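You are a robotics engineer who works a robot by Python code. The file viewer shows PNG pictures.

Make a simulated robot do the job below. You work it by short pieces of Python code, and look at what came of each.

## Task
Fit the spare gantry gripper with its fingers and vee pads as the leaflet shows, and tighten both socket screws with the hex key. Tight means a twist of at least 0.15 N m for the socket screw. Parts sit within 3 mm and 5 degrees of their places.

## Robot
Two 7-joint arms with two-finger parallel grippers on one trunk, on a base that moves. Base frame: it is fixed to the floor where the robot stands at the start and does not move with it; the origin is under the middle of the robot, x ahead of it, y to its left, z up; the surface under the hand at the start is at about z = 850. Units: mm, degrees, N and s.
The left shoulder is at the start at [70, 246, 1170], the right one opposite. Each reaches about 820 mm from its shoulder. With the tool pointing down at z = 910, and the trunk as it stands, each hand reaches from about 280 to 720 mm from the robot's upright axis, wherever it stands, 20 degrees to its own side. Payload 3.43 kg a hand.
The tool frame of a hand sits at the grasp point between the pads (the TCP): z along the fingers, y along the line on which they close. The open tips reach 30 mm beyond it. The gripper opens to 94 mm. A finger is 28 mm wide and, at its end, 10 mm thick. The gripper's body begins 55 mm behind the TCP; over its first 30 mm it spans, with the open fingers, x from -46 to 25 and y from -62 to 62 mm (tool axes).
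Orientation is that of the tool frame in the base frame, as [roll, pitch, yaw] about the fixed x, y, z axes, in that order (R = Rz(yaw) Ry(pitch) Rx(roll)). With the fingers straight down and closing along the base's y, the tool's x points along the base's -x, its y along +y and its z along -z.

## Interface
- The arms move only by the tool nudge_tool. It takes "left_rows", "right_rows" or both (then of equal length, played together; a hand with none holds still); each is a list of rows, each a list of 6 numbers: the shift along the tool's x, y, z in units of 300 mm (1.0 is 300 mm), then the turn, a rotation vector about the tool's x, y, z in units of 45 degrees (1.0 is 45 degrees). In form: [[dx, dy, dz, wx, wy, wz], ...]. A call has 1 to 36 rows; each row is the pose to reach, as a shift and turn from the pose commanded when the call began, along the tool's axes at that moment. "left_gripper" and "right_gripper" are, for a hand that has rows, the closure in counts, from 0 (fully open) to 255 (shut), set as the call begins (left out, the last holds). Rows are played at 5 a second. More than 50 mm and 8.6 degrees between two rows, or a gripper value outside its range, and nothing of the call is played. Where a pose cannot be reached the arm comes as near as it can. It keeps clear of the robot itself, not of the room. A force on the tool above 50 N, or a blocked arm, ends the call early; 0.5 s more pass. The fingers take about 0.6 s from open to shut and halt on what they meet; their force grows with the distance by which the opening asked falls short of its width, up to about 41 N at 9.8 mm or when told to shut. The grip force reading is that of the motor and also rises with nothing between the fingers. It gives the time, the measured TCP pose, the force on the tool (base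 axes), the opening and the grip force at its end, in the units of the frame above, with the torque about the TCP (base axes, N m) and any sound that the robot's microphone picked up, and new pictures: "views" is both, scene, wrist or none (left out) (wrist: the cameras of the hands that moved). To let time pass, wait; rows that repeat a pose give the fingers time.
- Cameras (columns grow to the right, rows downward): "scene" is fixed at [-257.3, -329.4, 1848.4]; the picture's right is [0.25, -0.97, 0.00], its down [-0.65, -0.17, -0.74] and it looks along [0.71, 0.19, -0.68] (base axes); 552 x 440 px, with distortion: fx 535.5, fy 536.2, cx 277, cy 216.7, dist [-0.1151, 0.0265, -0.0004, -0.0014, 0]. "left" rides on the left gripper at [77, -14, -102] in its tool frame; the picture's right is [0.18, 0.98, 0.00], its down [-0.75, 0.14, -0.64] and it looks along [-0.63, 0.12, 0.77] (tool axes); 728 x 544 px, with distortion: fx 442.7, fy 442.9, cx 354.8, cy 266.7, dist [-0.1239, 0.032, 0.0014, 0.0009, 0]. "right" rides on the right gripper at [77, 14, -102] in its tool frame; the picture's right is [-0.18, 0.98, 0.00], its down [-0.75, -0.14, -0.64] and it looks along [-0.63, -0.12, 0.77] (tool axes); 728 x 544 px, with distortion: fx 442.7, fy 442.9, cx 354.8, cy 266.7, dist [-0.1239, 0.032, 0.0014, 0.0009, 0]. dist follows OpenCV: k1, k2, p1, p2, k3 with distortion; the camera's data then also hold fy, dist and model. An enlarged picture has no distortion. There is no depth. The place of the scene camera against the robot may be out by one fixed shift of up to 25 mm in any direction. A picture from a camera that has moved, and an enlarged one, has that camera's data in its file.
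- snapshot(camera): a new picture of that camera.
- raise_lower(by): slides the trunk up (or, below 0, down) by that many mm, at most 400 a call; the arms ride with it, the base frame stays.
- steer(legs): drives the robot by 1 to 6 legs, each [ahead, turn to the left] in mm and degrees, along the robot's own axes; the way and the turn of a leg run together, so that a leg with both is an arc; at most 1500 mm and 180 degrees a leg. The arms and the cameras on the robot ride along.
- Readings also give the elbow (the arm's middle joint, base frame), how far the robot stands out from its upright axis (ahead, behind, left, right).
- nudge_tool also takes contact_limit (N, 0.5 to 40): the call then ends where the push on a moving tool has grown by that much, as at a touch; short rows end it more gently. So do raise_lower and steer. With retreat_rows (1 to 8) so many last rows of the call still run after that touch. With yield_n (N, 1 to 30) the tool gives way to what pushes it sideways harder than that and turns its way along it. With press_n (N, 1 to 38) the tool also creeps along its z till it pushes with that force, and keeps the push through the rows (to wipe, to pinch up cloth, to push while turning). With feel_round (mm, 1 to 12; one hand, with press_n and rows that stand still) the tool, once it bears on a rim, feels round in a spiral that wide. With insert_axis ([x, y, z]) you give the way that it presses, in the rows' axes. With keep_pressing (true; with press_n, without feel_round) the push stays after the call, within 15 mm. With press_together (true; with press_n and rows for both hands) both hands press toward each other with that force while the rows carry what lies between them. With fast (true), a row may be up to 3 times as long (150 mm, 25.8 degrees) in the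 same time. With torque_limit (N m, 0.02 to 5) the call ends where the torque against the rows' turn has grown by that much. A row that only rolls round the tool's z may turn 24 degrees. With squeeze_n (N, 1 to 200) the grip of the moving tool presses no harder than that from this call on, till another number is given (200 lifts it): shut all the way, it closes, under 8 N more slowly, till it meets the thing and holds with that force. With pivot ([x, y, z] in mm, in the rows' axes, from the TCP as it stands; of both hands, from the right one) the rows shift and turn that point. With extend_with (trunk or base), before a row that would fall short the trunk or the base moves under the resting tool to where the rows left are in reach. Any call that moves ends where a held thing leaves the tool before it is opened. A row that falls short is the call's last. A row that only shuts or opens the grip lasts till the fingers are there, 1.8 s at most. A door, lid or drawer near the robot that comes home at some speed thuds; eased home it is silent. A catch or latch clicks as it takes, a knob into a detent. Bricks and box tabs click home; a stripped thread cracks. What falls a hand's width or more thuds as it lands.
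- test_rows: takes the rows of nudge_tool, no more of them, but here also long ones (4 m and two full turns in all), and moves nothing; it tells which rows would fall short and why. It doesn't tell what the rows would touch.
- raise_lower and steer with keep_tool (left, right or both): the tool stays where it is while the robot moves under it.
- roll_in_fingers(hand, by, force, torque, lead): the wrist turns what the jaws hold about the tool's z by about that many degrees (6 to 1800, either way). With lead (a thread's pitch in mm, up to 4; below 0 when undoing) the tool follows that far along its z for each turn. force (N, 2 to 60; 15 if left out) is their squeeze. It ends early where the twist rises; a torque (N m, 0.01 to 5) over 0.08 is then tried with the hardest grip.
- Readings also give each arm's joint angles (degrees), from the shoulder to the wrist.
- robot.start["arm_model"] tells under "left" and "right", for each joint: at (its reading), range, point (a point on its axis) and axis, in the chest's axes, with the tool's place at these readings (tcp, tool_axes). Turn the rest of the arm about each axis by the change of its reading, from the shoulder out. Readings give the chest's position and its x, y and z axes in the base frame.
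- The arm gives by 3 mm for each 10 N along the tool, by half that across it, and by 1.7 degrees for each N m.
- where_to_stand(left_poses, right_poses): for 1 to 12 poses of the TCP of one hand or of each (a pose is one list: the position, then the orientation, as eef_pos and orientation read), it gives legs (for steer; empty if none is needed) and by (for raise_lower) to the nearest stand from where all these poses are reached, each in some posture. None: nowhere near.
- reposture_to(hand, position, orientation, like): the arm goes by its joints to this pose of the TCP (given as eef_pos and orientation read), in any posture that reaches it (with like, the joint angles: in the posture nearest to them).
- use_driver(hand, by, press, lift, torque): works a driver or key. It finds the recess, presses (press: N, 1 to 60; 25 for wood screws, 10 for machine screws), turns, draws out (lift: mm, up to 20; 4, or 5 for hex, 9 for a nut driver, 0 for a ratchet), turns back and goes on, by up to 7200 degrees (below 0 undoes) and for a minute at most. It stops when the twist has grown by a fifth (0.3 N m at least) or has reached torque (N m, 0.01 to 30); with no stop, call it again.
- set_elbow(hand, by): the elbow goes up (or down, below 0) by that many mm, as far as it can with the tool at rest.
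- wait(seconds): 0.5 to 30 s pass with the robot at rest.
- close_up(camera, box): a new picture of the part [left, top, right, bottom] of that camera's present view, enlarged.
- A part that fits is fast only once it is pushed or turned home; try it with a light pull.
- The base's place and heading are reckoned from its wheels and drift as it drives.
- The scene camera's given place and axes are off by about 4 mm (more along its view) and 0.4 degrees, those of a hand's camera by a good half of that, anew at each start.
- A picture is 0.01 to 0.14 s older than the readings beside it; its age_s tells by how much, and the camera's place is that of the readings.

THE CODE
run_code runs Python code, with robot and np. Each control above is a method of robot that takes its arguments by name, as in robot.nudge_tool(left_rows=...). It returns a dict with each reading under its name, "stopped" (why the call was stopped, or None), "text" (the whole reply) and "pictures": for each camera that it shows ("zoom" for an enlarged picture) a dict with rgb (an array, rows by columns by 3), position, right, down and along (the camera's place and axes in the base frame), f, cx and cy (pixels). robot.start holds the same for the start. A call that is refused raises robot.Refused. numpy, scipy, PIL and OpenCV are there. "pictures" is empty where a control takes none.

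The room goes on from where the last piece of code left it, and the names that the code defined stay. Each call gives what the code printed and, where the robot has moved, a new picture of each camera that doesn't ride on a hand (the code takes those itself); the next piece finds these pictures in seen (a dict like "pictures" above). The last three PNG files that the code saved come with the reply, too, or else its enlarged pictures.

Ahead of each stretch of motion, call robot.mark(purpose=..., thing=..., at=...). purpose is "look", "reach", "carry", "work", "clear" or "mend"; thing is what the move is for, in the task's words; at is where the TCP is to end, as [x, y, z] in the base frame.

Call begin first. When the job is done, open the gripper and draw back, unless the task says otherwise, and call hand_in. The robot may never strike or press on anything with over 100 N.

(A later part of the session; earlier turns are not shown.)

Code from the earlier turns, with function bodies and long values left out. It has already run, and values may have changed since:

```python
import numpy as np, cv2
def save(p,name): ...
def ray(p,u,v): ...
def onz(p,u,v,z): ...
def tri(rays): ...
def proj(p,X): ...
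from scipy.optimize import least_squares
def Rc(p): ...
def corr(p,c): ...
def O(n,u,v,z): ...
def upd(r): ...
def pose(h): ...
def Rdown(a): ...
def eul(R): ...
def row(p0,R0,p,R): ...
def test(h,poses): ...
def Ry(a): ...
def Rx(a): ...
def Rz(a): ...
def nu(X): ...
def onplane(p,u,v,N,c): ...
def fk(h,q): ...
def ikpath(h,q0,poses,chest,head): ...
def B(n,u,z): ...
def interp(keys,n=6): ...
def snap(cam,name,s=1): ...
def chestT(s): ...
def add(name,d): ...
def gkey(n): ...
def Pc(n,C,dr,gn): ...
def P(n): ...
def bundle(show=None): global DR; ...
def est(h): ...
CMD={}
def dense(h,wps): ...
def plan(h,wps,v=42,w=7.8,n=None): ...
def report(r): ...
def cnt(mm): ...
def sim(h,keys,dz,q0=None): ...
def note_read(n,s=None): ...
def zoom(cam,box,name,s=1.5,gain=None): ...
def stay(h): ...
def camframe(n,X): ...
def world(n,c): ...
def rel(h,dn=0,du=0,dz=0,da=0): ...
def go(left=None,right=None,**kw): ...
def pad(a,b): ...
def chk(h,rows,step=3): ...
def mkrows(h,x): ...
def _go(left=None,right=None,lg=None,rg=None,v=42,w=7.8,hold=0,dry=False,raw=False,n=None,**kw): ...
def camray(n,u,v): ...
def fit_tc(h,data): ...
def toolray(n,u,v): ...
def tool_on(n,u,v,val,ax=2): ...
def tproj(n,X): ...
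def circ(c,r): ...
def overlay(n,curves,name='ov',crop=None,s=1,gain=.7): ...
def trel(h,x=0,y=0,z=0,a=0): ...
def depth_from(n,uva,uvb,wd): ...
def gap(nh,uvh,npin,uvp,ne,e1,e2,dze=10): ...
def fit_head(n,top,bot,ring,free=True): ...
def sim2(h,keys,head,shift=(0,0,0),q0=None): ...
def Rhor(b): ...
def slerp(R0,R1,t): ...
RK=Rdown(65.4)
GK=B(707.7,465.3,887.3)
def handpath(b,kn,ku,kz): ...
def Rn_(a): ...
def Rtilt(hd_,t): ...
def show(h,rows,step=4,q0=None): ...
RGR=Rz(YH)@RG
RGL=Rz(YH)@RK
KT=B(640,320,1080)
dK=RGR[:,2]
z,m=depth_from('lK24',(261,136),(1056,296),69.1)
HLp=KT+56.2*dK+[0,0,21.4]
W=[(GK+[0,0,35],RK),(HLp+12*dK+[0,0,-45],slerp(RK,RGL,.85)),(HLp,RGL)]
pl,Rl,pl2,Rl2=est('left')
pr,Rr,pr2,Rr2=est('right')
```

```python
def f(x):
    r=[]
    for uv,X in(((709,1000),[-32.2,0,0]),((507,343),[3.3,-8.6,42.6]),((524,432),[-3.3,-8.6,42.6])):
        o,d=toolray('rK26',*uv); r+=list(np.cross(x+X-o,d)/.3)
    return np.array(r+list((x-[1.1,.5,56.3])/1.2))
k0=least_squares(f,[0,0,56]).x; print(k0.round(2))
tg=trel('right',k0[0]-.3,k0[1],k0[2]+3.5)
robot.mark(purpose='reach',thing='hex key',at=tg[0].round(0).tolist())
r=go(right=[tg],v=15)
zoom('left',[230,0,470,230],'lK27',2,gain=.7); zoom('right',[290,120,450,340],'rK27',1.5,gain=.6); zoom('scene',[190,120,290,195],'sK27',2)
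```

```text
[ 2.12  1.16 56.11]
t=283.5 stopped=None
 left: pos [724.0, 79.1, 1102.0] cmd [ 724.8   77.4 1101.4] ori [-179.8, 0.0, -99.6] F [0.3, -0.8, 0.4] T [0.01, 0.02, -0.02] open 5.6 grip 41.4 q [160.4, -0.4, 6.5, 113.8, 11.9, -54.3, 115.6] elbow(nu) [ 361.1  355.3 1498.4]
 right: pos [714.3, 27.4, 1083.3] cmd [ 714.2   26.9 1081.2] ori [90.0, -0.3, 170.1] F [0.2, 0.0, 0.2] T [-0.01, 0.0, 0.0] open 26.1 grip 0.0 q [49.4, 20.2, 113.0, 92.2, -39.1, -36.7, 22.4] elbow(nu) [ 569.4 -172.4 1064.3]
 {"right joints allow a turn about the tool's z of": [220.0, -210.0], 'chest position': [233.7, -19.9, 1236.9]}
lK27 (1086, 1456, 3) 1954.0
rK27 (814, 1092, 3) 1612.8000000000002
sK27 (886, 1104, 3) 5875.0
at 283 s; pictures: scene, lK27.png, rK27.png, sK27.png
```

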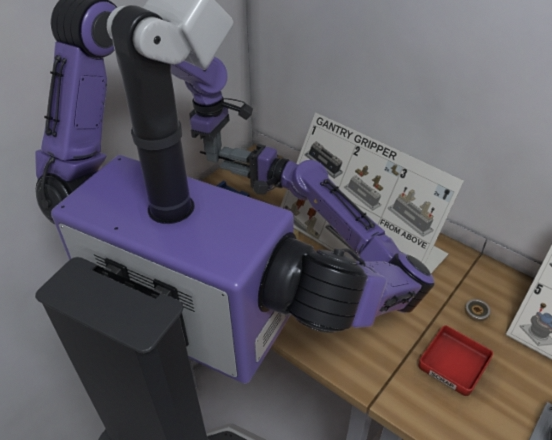

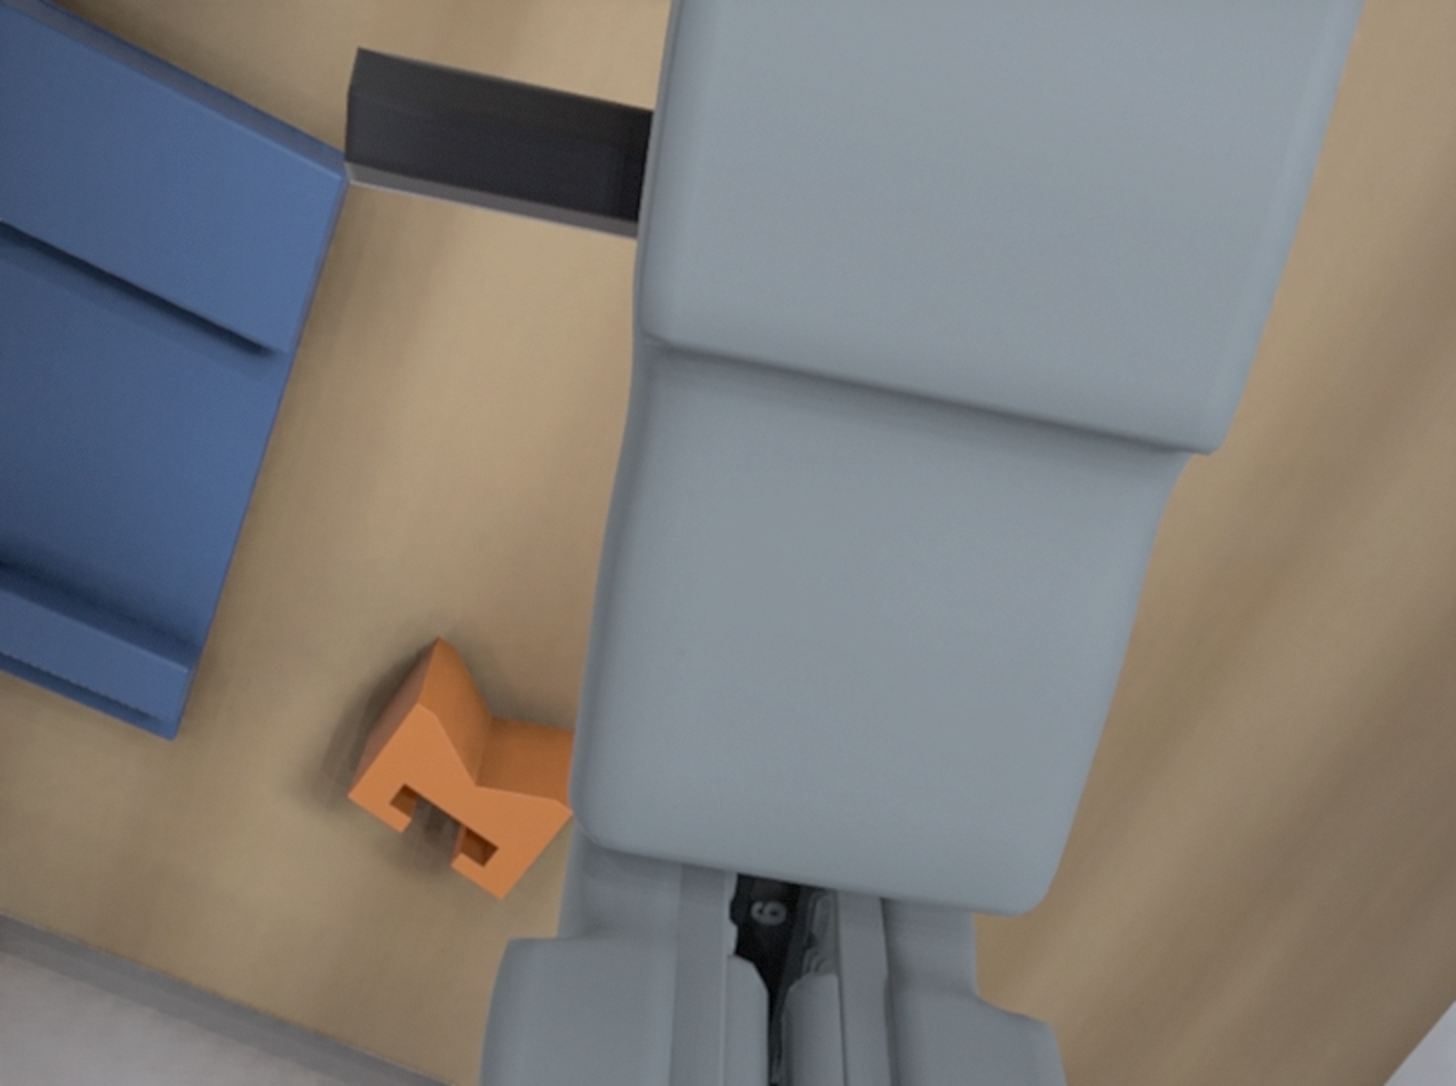

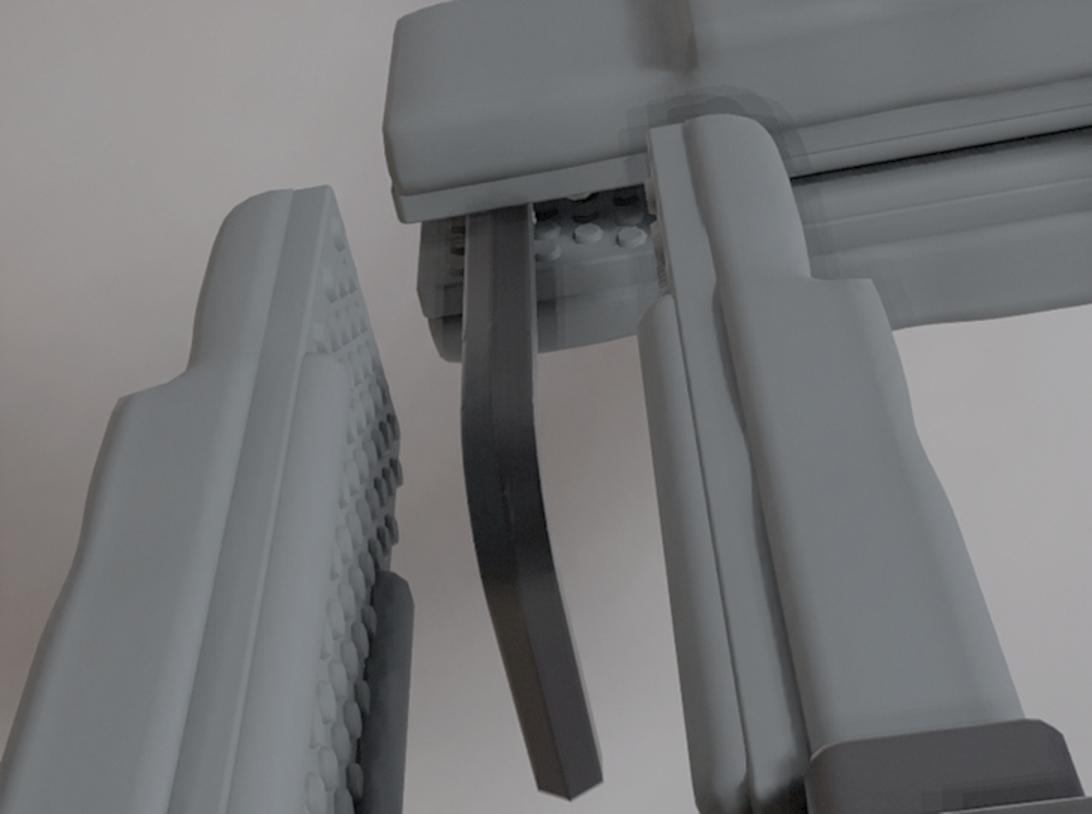

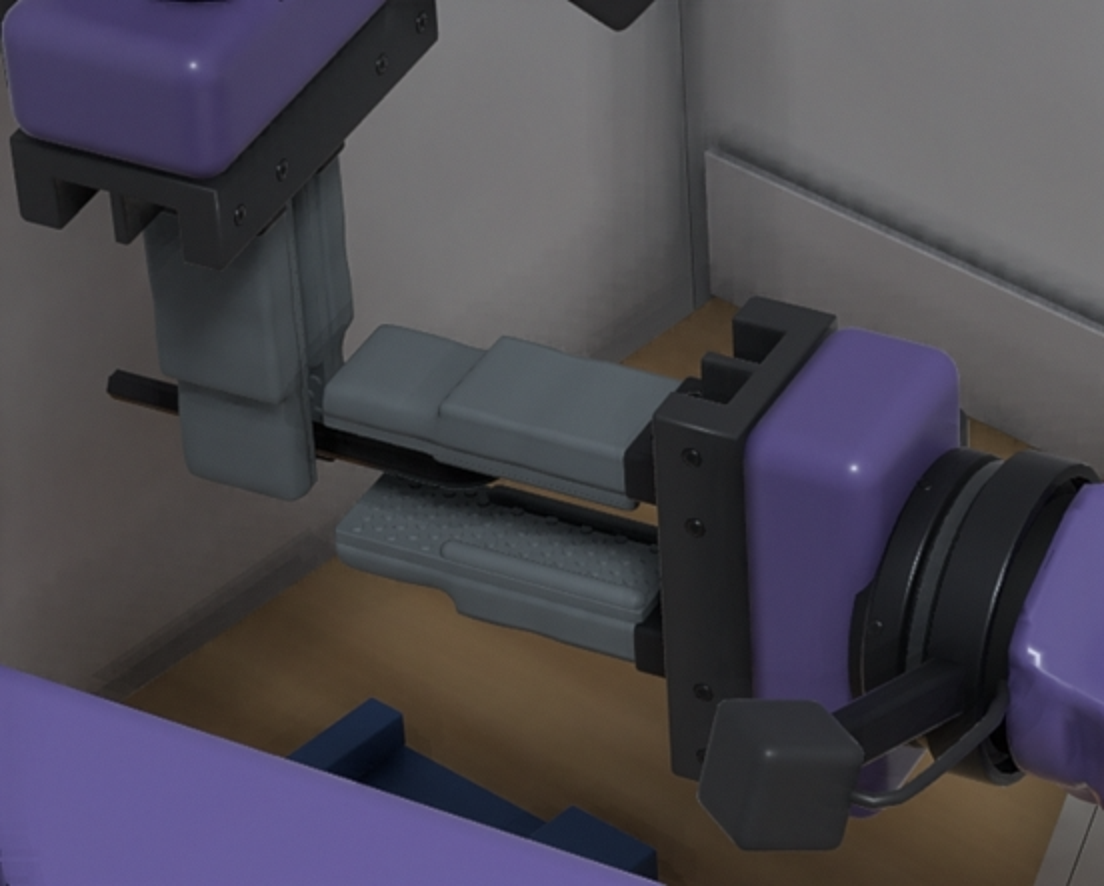

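```python
for z in (0,2,4):
    Lp=[tool_on('lK27',*uv,z) for uv in((607,560),(574,770))]; Rp=[tool_on('lK27',*uv,z) for uv in((1150,560),(1075,820))]
    print(z,[p.round(1) for p in Lp+Rp],'mid',np.mean([p[1] for p in Lp+Rp]).round(2))
for z in (-4,-2):
    Lp=[tool_on('lK27',*uv,z) for uv in((669,10),(640,230))]; Rp=[tool_on('lK27',*uv,z) for uv in((1358,10),(1240,390))]
    print(z,[p.round(1) for p in Lp+Rp],'mid',np.mean([p[1] for p in Lp+Rp]).round(2))
print('key axis in left',[tool_on('lK25',*uv,18.4).round(2) for uv in((756,646),(832,290),(790,470))],tool_on('lK27',768,913,18.4).round(2))
def f(x):
    r=[]
    for uv,X in(((570,800),[-32.2,0,0]),((402,223),[3.3,-8.6,42.6]),((417,287),[-3.3,-8.6,42.6])):
        o,d=toolray('rK27',*uv); r+=list(np.cross(x+X-o,d)/.3)
    return np.array(r)
print(least_squares(f,[0,0,0]).x.round(2))
for x in (-1,0,1): print(x,[tool_on('rK27',*uv,x+dx,0).round(1) for uv,dx in(((498,225),3.4),((499,390),3.4),((570,800),-32.2))])
```

```text
0 [array([ 38.5, -14.7,   0. ]), array([ 26. , -14.9,   0. ]), array([43.8, 13.9,  0. ]), array([28.3, 14.4,  0. ])] mid -0.34
2 [array([ 37.7, -14.7,   2. ]), array([ 25., -15.,   2.]), array([43.1, 14.5,  2. ]), array([27.3, 14.9,  2. ])] mid -0.08
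4 [array([ 37. , -14.7,   4. ]), array([ 24.1, -15. ,   4. ]), array([42.5, 15. ,  4. ]), array([26.3, 15.4,  4. ])] mid 0.18
-4 [array([ 64.5, -15.3,  -4. ]), array([ 55.6, -15.2,  -4. ]), array([69.9, 14.3, -4. ]), array([53.9, 14.6, -4. ])] mid -0.39
-2 [array([ 64.2, -15.3,  -2. ]), array([ 55.2, -15.3,  -2. ]), array([69.8, 14.9, -2. ]), array([53.4, 15.2, -2. ])] mid -0.12
key axis in left [array([ 8.51, -0.19, 18.4 ]), array([43.36, -0.25, 18.4 ]), array([27.17, -0.54, 18.4 ])] [ 8.42 -0.14 18.4 ]
[ 0.89 -1.41 -4.58]
-1 [array([ 2.4, -1.2, 38.2]), array([ 2.4, -1.2, 10.6]), array([-33.2,  -1.4,  -2.8])]
0 [array([ 3.4, -1. , 36.4]), array([ 3.4, -1. ,  9.1]), array([-32.2,  -1.3,  -3.7])]
1 [array([ 4.4, -0.9, 34.5]), array([ 4.4, -0.8,  7.6]), array([-31.2,  -1.1,  -4.6])]
at 283 s; pictures: none, as the robot has not moved
```

```python
r=go(right=[trel('right',0,-.9,0)]*5,raw=True,rg=255,squeeze_n=200)
zoom('left',[230,0,470,230],'lK28',1.5,gain=.7)
```

```text
t=284.8 stopped=None
 left: pos [724.0, 79.1, 1101.5] cmd [ 724.8   77.4 1101.4] ori [-179.8, 0.1, -99.6] F [-0.3, 0.0, -1.8] T [0.07, -0.02, 0.03] open 5.6 grip 40.8 q [160.3, -0.5, 6.5, 113.8, 11.8, -54.2, 115.6] elbow(nu) [ 360.5  354.4 1499.3]
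 right: pos [715.0, 27.7, 1082.1] cmd [ 714.2   26.9 1080.3] ori [89.9, -0.3, 170.2] F [0.6, -0.3, 1.7] T [0.02, 0.03, -0.02] open 8.9 grip 40.7 q [49.3, 20.1, 113.1, 92.0, -39.0, -36.9, 22.2] elbow(nu) [ 570.6 -175.4 1061.2]
 {'left_mean force': [0.47, -0.23, -1.7], 'right_mean force': [-0.33, -0.19, 1.55], "right joints allow a turn about the tool's z of": [220.0, -210.0], 'chest position': [233.7, -19.9, 1236.9]}
lK28 (814, 1092, 3) 1465.5
at 285 s; pictures: scene, lK28.png
```

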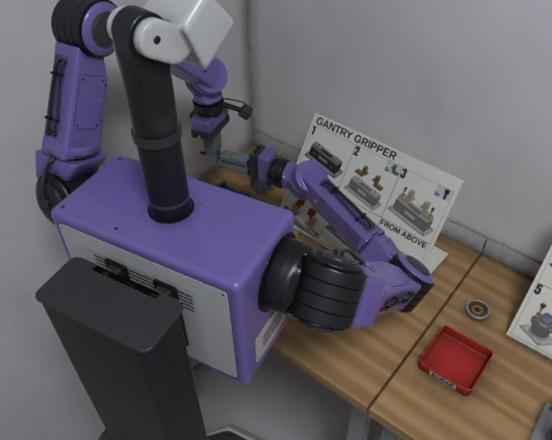

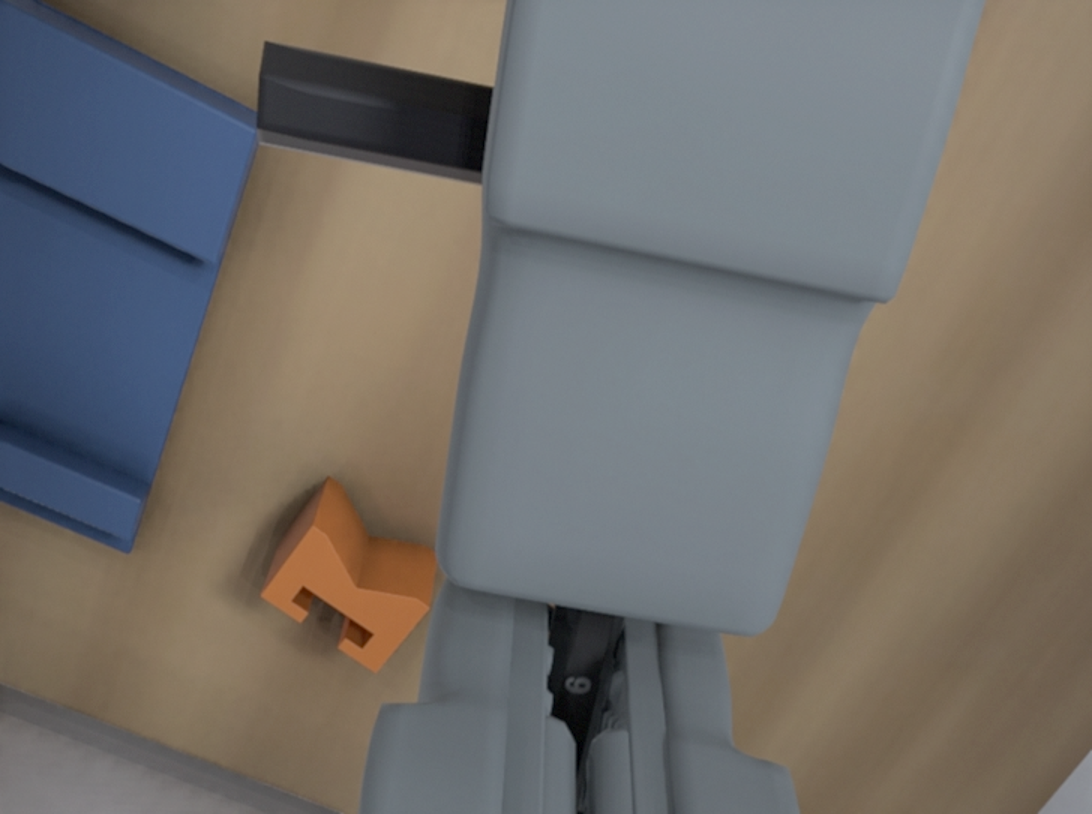

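```python
robot.mark(purpose='mend',thing='hex key',at=trel('right',0,.4,-10.5)[0].round(0).tolist())
r=go(right=[CMD['right']]*2+[trel('right',0,.2,-5),trel('right',0,.4,-10.5)],raw=True,rg=cnt(16))
zoom('right',[290,120,450,340],'rK29',1.5,gain=.6)
print([tool_on('rK29',*uv,dx,0).round(1) for uv,dx in(((570,700),-32.2),)])
r=go(right=stay('right'),raw=True,rg=255)
zoom('left',[230,0,470,230],'lK30',1.5,gain=.7)
```

```text
t=286.3 stopped=None
 left: pos [724.2, 78.7, 1102.0] cmd [ 724.8   77.4 1101.4] ori [-179.8, 0.0, -99.6] F [0.4, -0.2, 0.0] T [0.01, -0.01, -0.01] open 5.6 grip 41.0 q [160.3, -0.4, 6.5, 113.8, 11.9, -54.3, 115.6] elbow(nu) [ 360.5  354.4 1499.3]
 right: pos [712.8, 16.7, 1081.2] cmd [ 712.4   16.5 1080.7] ori [90.0, -0.3, 170.2] F [-0.1, -0.4, 0.1] T [0.02, 0.01, 0.01] open 16.3 grip 0.1 q [48.9, 21.9, 113.5, 93.2, -38.0, -37.6, 21.9] elbow(nu) [ 570.4 -184.2 1063.7]
 {"right joints allow a turn about the tool's z of": [210.0, -210.0], 'chest position': [233.7, -20.2, 1236.9]}
rK29 (814, 1092, 3) 1612.8000000000002
[array([-32.2,  -0.8,   8.6])]
t=286.8 stopped=None
 left: pos [724.2, 78.8, 1101.9] cmd [ 724.8   77.4 1101.4] ori [-179.8, 0.0, -99.6] F [0.4, 0.9, -0.8] T [0.02, -0.02, 0.0] open 5.6 grip 41.3 q [160.3, -0.5, 6.5, 113.7, 11.9, -54.3, 115.6] elbow(nu) [ 360.5  354.4 1499.3]
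 right: pos [712.9, 16.7, 1081.1] cmd [ 712.4   16.5 1080.7] ori [89.9, -0.3, 170.2] F [-0.8, 0.1, 0.3] T [0.0, -0.03, 0.01] open 5.3 grip 41.1 q [48.9, 21.9, 113.5, 93.2, -37.9, -37.7, 21.8] elbow(nu) [ 570.8 -182.1 1061.9]
 {'left_mean force': [0.28, 0.24, -0.57], 'right_mean force': [-0.4, 0.42, 0.54], "right joints allow a turn about the tool's z of": [210.0, -210.0], 'chest position': [233.7, -20.0, 1236.9]}
lK30 (814, 1092, 3) 1465.5
at 287 s; pictures: scene, rK29.png, lK30.png
```

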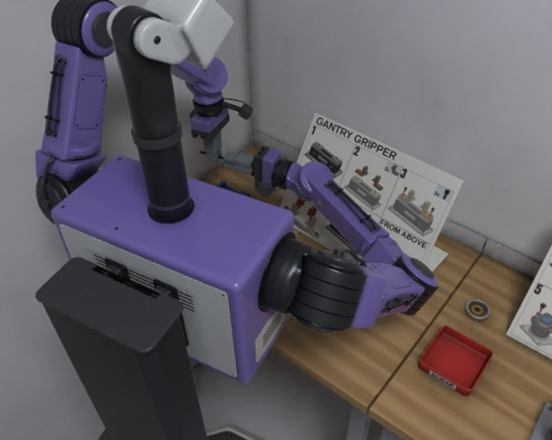

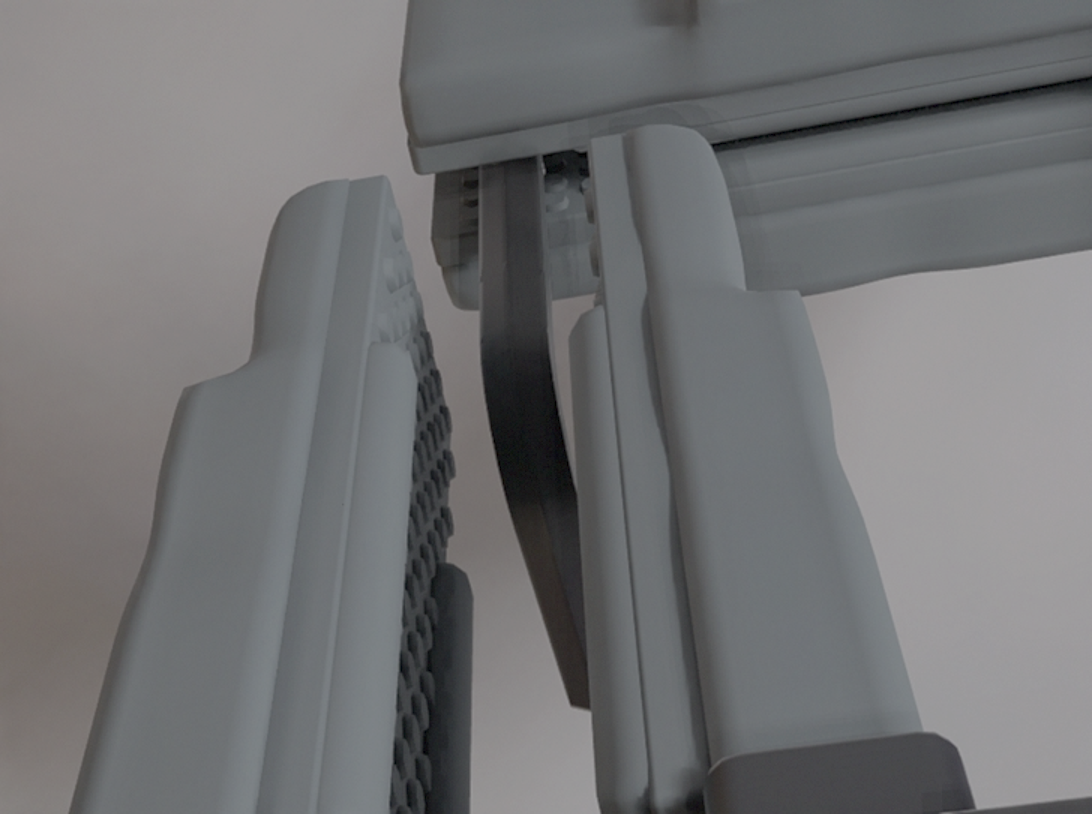

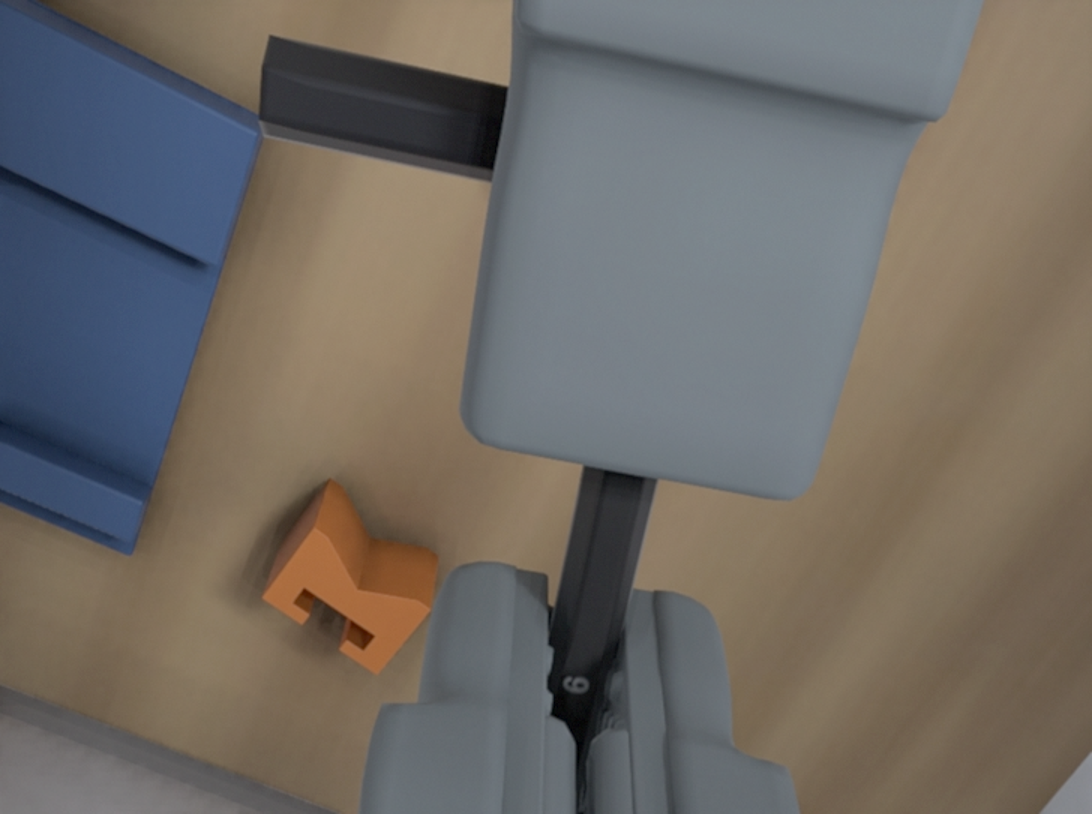

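```python
HAND_L=(CMD['left'][0].copy(),CMD['left'][1].copy()); HAND_R=(CMD['right'][0].copy(),CMD['right'][1].copy())
SL=np.array([656.5,-13.8,949.2]); KL=100.9; RD=Rdown(75)
tD=SL+[0,0,KL+9]
Lrows=[CMD['left']]*3+plan('left',[(HAND_L[0]+B(-3,15,14),RGL),(B(640,468,1105),RGL)],v=25)
Rrows=[CMD['right']]*6+plan('right',[(B(620,272,1085),slerp(RGR,RD,.4)),(tD+[0,0,12],slerp(RGR,RD,.9)),(tD,RD)],w=8)
Lrows,Rrows=pad(Lrows,Rrows); go(left=Lrows,right=Rrows,raw=True,dry=True); show('left',Lrows[:12]); show('right',Rrows,3)
print([nu(p+KL*R[:,2]).round(0).tolist() for p,R in Rrows[5::2]])
print('cam',[nu(p+R@[77,14,-102]).round(0).tolist() for p,R in Rrows[5::2]])
```

```text
23 rows: every row is in reach
   [ 624.1  379.1 1107.6] [161.  -0.   6. 113.  12. -56. 116.] 0.0 elbow [ 357.8  357.5 1501.1] wrist [ 624.1  379.1 1297.6]
   [ 632.8  450.1 1110. ] [158.   6.  -1. 108.   9. -58. 110.] 0.0 elbow [ 363.5  394.1 1492.7] wrist [ 632.8  450.1 1300. ]
   [ 640.  468. 1105.] [156.   8.  -3. 105.   8. -59. 108.] 0.0 elbow [ 371.4  404.1 1486.1] wrist [ 640.  468. 1295.]
   [ 639.8  313.8 1080.7] [ 49.  22. 114.  94. -38. -38.  22.] 0.0 elbow [ 569.7 -183.1 1061.9] wrist [ 688.9  130.3 1080.7]
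   [ 639.8  313.8 1080.7] [ 49.  22. 114.  94. -38. -38.  22.] 0.0 elbow [ 569.7 -183.1 1061.9] wrist [ 688.9  130.3 1080.7]
   [ 635.6  302.6 1082.5] [ 54.  24. 111.  94. -39. -44.  24.] 0.0 elbow [ 583.3 -189.4 1083. ] wrist [ 700.  125. 1102.]
   [ 626.   279.3 1084.8] [ 66.  25. 106.  94. -40. -60.  29.] 0.0 elbow [ 608. -190. 1132.] wrist [ 715.1  127.4 1156.2]
   [ 616.2  270.1 1084.7] [ 77.  22. 101.  92. -41. -75.  31.] 0.0 elbow [ 624.3 -167.5 1177.7] wrist [ 708.1  156.5 1206.2]
   [ 606.9  265.4 1080.7] [ 86.  16.  95.  91. -43. -88.  32.] 0.0 elbow [ 630.4 -135.1 1219.5] wrist [ 679.2  196.4 1242.3]
   [ 601.9  262.9 1072.7] [ 93.   8.  90.  90. -47. -99.  32.] 0.0 elbow [ 626.6  -98.  1254.6] wrist [ 635.4  237.7 1258. ]
   [ 601.7  262.8 1059.1] [  97.    3.   86.   90.  -51. -104.   31.] 0.0 elbow [ 619.7  -71.9 1268.8] wrist [ 601.7  262.8 1249.1]
[[614.0, 411.0, 1081.0], [601.0, 397.0, 1072.0], [585.0, 372.0, 1056.0], [574.0, 349.0, 1038.0], [567.0, 330.0, 1020.0], [567.0, 311.0, 1003.0], [572.0, 293.0, 987.0], [584.0, 276.0, 974.0], [599.0, 265.0, 961.0]]
cam [[592.0, 195.0, 1095.0], [597.0, 181.0, 1100.0], [604.0, 162.0, 1111.0], [611.0, 152.0, 1123.0], [614.0, 152.0, 1136.0], [614.0, 156.0, 1148.0], [611.0, 163.0, 1157.0], [607.0, 173.0, 1164.0], [602.0, 183.0, 1163.0]]
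at 287 s; pictures: scene
```

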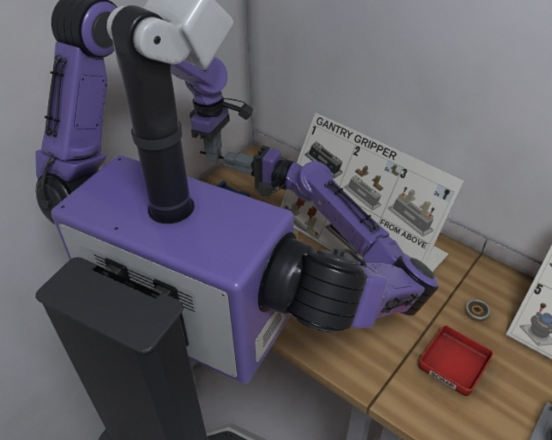

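```python
Lrows=[CMD['left']]*3+plan('left',[(HAND_L[0]+B(-3,15,14),RGL),(B(640,468,1105),RGL)],v=25)
Rrows=[CMD['right']]*7+plan('right',[(B(620,272,1085),slerp(RGR,RD,.4)),(tD+[0,0,12],slerp(RGR,RD,.9)),(tD,RD)],w=8)
Lrows,Rrows=pad(Lrows,Rrows)
robot.mark(purpose='carry',thing='hex key',at=tD.round(0).tolist())
r=go(left=Lrows,right=Rrows,raw=True,lg=cnt(28))
snap('right','r31'); zoom('right',[300,50,420,190],'rK31',2,gain=.7); zoom('scene',[195,140,300,250],'sK31',2,gain=.8)
```

```text
t=292.3 stopped=None
 left: pos [777.2, 157.3, 1104.0] cmd [ 777.3  156.4 1105. ] ori [-179.8, 0.0, -99.6] F [0.3, -0.2, -0.3] T [0.0, -0.02, 0.0] open 27.8 grip 0.0 q [155.6, 7.5, -2.5, 105.3, 8.0, -58.3, 108.3] elbow(nu) [ 372.2  402.  1485.1]
 right: pos [655.8, -14.6, 1058.9] cmd [ 656.5  -13.8 1059.1] ori [179.9, -0.1, -105.0] F [0.5, 0.1, 0.2] T [0.04, 0.0, -0.01] open 5.3 grip 41.4 q [96.2, 2.7, 86.0, 89.1, -50.8, -104.6, 31.1] elbow(nu) [ 621.9  -70.7 1266.1]
 {"left joints allow a turn about the tool's z of": [340.0, -90.0], "right joints allow a turn about the tool's z of": [180.0, -230.0], 'chest position': [231.6, -19.2, 1237.6]}
rK31 (1086, 1456, 3) 3264.8
sK31 (886, 1104, 3) 4301.2
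at 292 s; pictures: scene, r31.png, rK31.png, sK31.png
```

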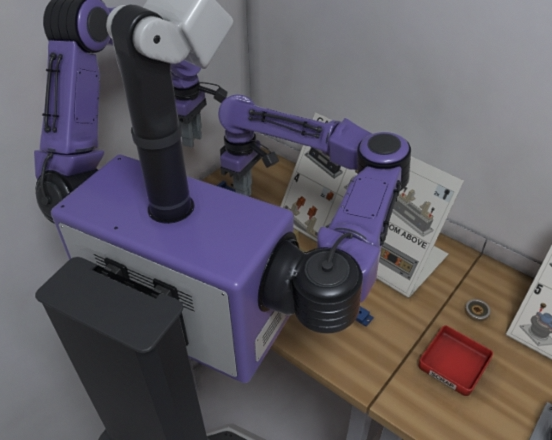

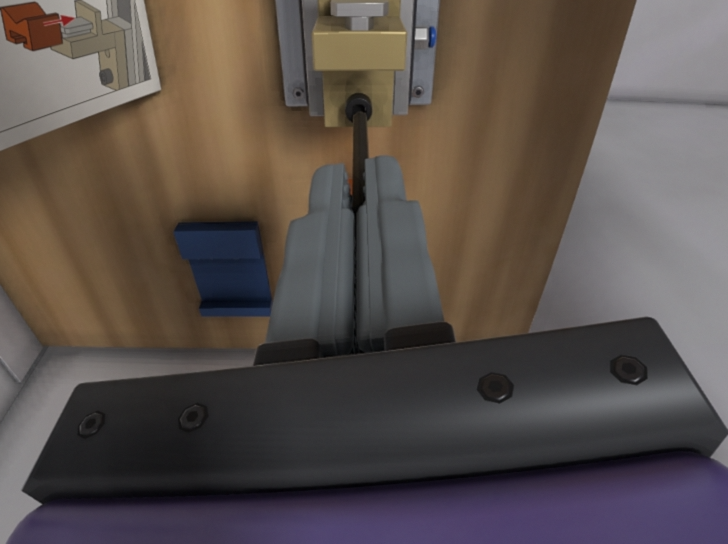

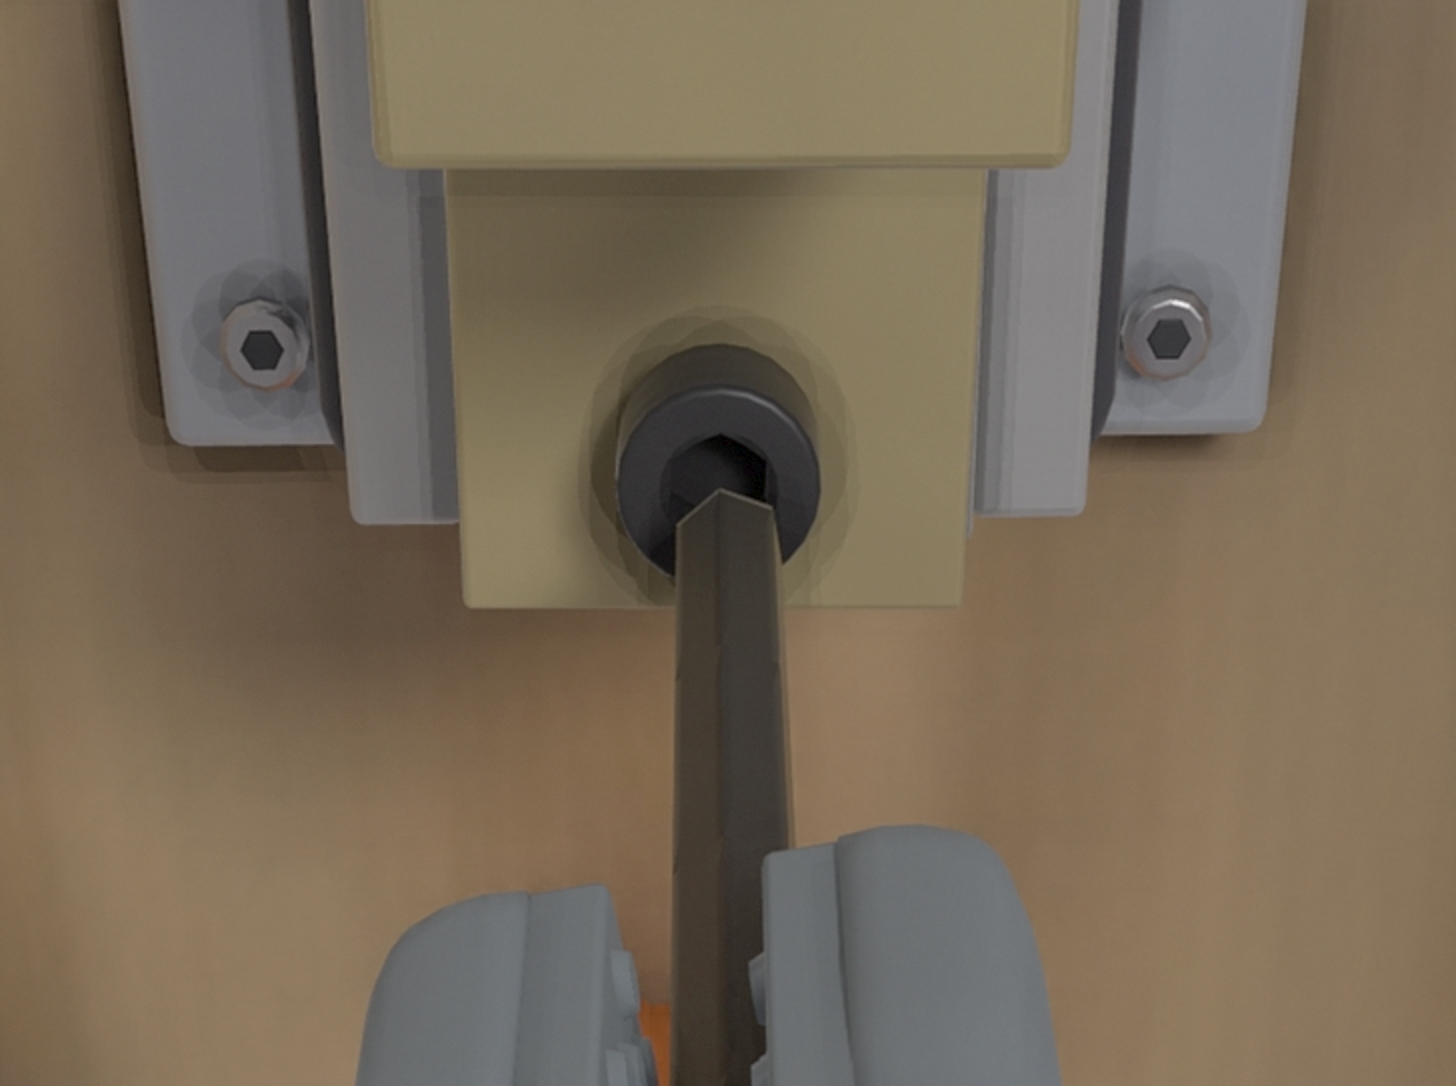

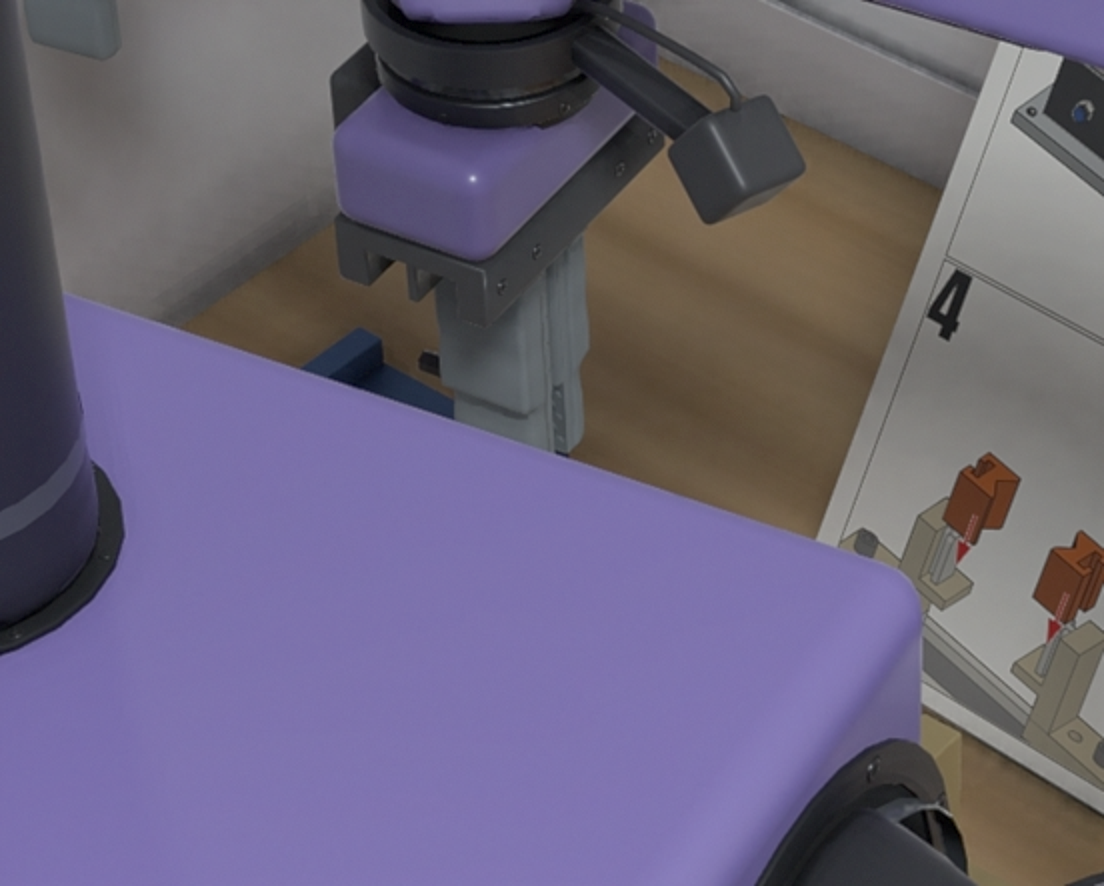

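```python
print('foot',depth_from('rK31',(463,608),(962,606),33.8))
for z in (100,100.9,102): print('tip',[tool_on('rK31',*uv,z).round(2) for uv in((721,489),(678,526),(772,508))])
for z in (109,110,111): print('socket',tool_on('rK31',719,489,z).round(2))
```

```text
foot (116.3308592127785, array([ -9.95,  -2.97, 116.33]))
tip [array([  3.76,   0.04, 100.  ]), array([  2.01,  -2.98, 100.  ]), array([  2.03,   2.9 , 100.  ])]
tip [array([  3.44,  -0.02, 100.9 ]), array([  1.67,  -3.04, 100.9 ]), array([  1.7 ,   2.86, 100.9 ])]
tip [array([  3.04,  -0.08, 102.  ]), array([  1.26,  -3.13, 102.  ]), array([  1.29,   2.81, 102.  ])]
socket [  0.52  -0.64 109.  ]
socket [  0.16  -0.7  110.  ]
socket [ -0.21  -0.76 111.  ]
at 292 s; pictures: none, as the robot has not moved
```

```python
robot.mark(purpose='work',thing='socket screw',at=[656,-14,1044])
r=upd(robot.use_driver(hand='right',by=1000,press=10,lift=5,torque=0.3)); CMD['right']=pose('right'); report(r)
snap('right','r32'); zoom('right',[300,50,420,190],'rK32',2,gain=.7)
```

```text
t=319.1 stopped=the arm was blocked; the commanded pose is now the measured one
 left: pos [777.5, 157.3, 1104.3] cmd [ 777.3  156.4 1105. ] ori [-179.8, 0.0, -99.6] F [0.8, 0.4, 0.9] T [0.01, 0.01, -0.01] open 27.8 grip 0.0 q [155.5, 7.4, -2.6, 105.3, 8.1, -58.2, 108.2] elbow(nu) [ 373.9  403.1 1487.2]
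 right: pos [656.0, -9.9, 1053.7] cmd [ 656.    -9.9 1053.7] ori [-179.1, -1.2, -53.9] F [0.3, 0.7, 0.5] T [0.01, 0.04, 0.0] open 5.3 grip 40.8 q [138.3, -17.3, 47.2, 89.7, -10.8, -60.5, -58.9] elbow(nu) [ 505.3   -3.7 1426.4]
 {'the right upper arm leant on something, up to 43 N': '', 'chest position': [233.5, -19.7, 1238.0], 'hardest press of base, trunk or arm so far': '43 N', 'stops so far': 1, 'turned': 0.0}
rK32 (1086, 1456, 3) 3264.8
at 319 s; hardest press of base, trunk or arm so far: 43 N; pictures: scene, r32.png, rK32.png
```

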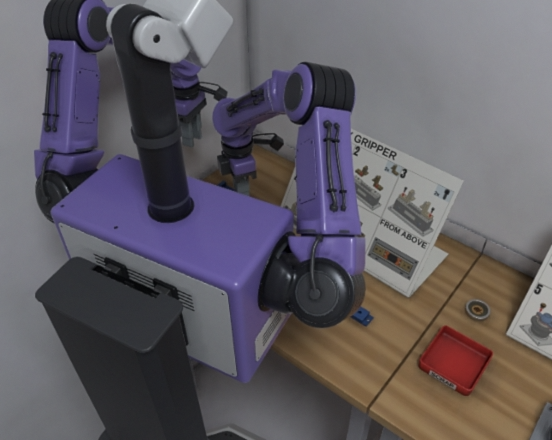

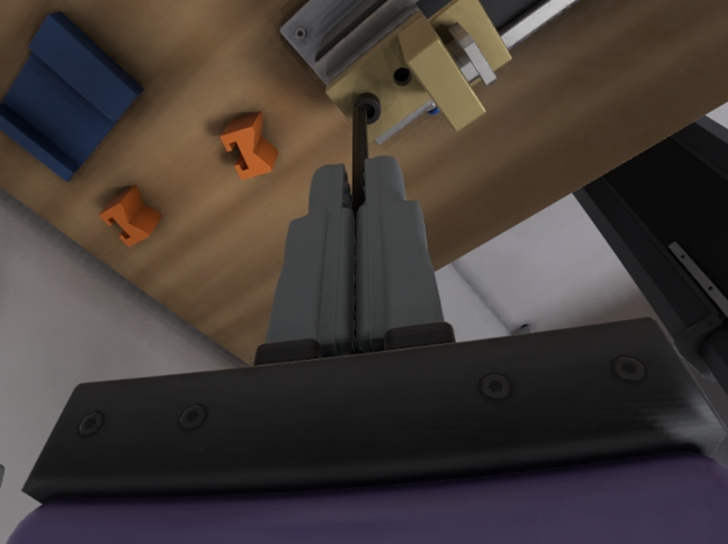

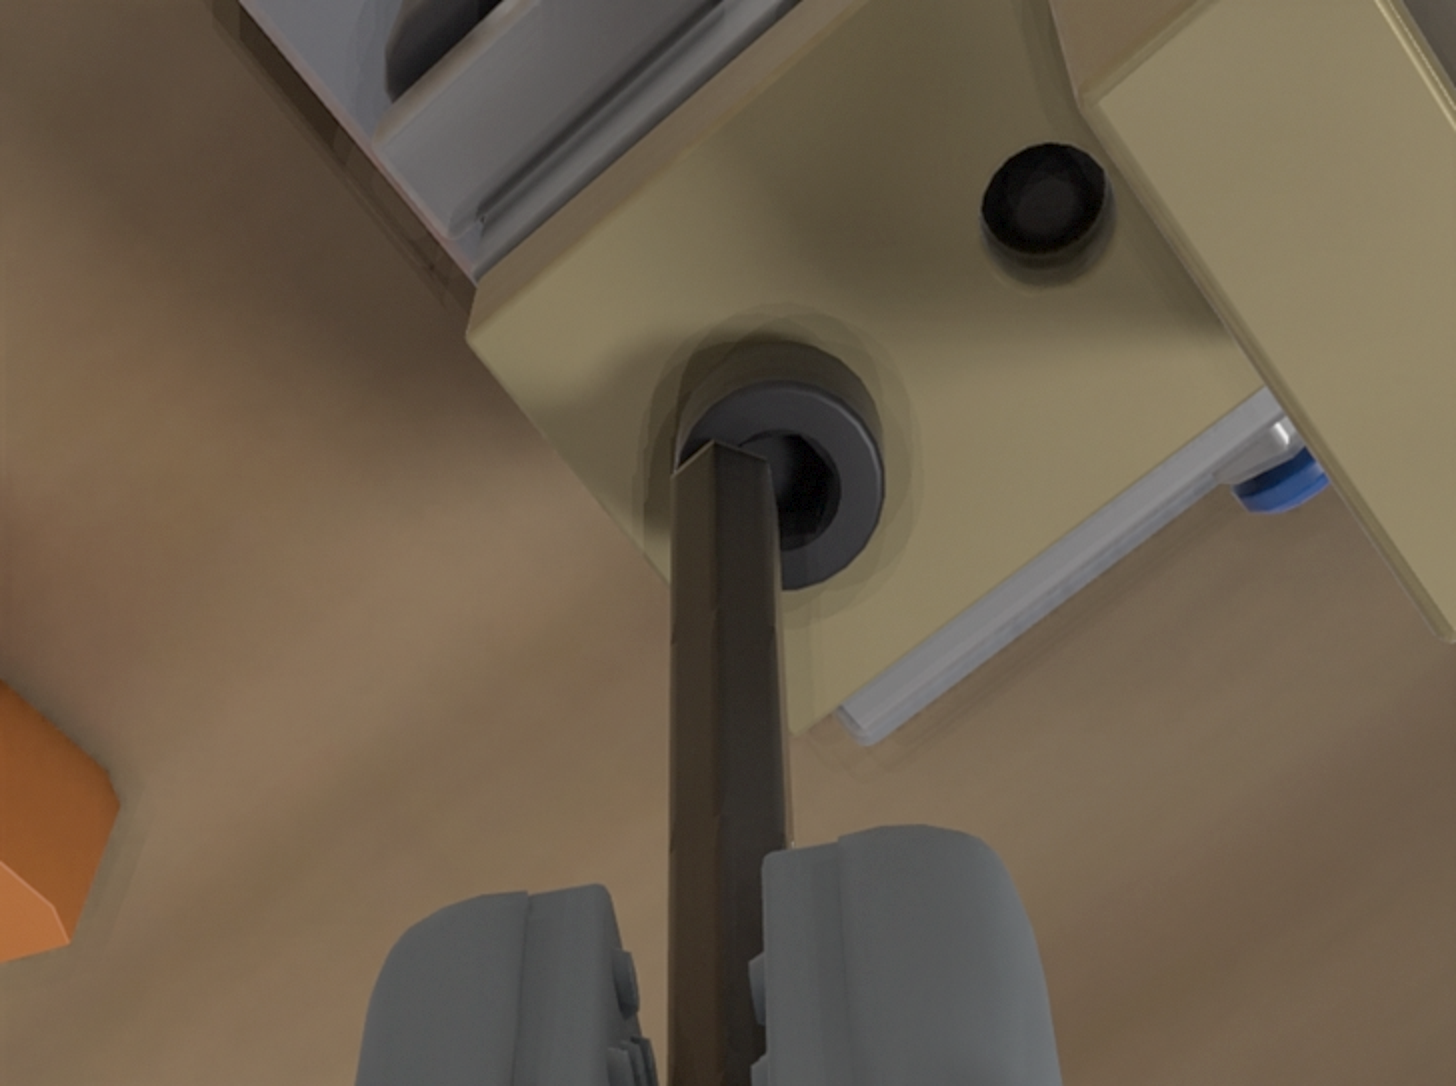

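```python
print(r['text'])
for z in (100.9,): print('tip',[tool_on('rK32',*uv,z).round(2) for uv in((715,441),(673,474),(768,461))])
print('foot',depth_from('rK32',(466,336),(796,737),33.8))
for z in (103,104,105): print('socket',tool_on('rK32',781,486,z).round(2))
zoom('scene',[230,130,380,330],'sA32',2,gain=.8)
```

```text
time: 319.1
left_eef_pos: [777.5, 157.3, 1104.3]
left_orientation: [-179.8, 0.0, -99.6]
left_wrist_force: [0.8, 0.4, 0.9]
left_torque: [0.01, 0.01, -0.01]
left_opening: 27.8
left_grip_force: 0.0
left_joint angles: [155.5, 7.4, -2.6, 105.3, 8.1, -58.2, 108.2]
left_elbow: [508.5, 209.1, 1487.2]
right_eef_pos: [656.0, -9.9, 1053.7]
right_orientation: [-179.1, -1.2, -53.9]
right_wrist_force: [0.3, 0.7, 0.5]
right_torque: [0.01, 0.04, 0.0]
right_opening: 5.3
right_grip_force: 40.8
right_joint angles: [138.3, -17.3, 47.2, 89.7, -10.8, -60.5, -58.9]
right_elbow: [457.2, -215.3, 1426.4]
the right upper arm leant on something, up to 43 N
trunk travel left (down, up): [-819.0, 21.0]
robot x, y, heading: [230.6, -20.5, -12.9]
stands out: [541.0, 272.0, 346.0, 314.0]
chest position: [233.5, -19.7, 1238.0]
chest axes: [[0.9751, -0.2216, 0.0], [0.2216, 0.9751, -0.0001], [0.0001, 0.0001, 1.0]]
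hardest press of base, trunk or arm so far: 43 N
stops so far: 1
stopped: the arm was blocked; the commanded pose is now the measured one
turned: 0.0
tip [array([  6.38,   0.16, 100.9 ]), array([  4.88,  -2.74, 100.9 ]), array([  4.59,   3.12, 100.9 ])]
foot (110.10958339215125, array([ -2.47,  -6.55, 110.11]))
socket [  2.16   3.55 103.  ]
socket [  1.8    3.51 104.  ]
socket [  1.43   3.46 105.  ]
sA32 (886, 1104, 3) 2352.8
at 319 s; hardest press of base, trunk or arm so far: 43 N; pictures: sA32.png
```

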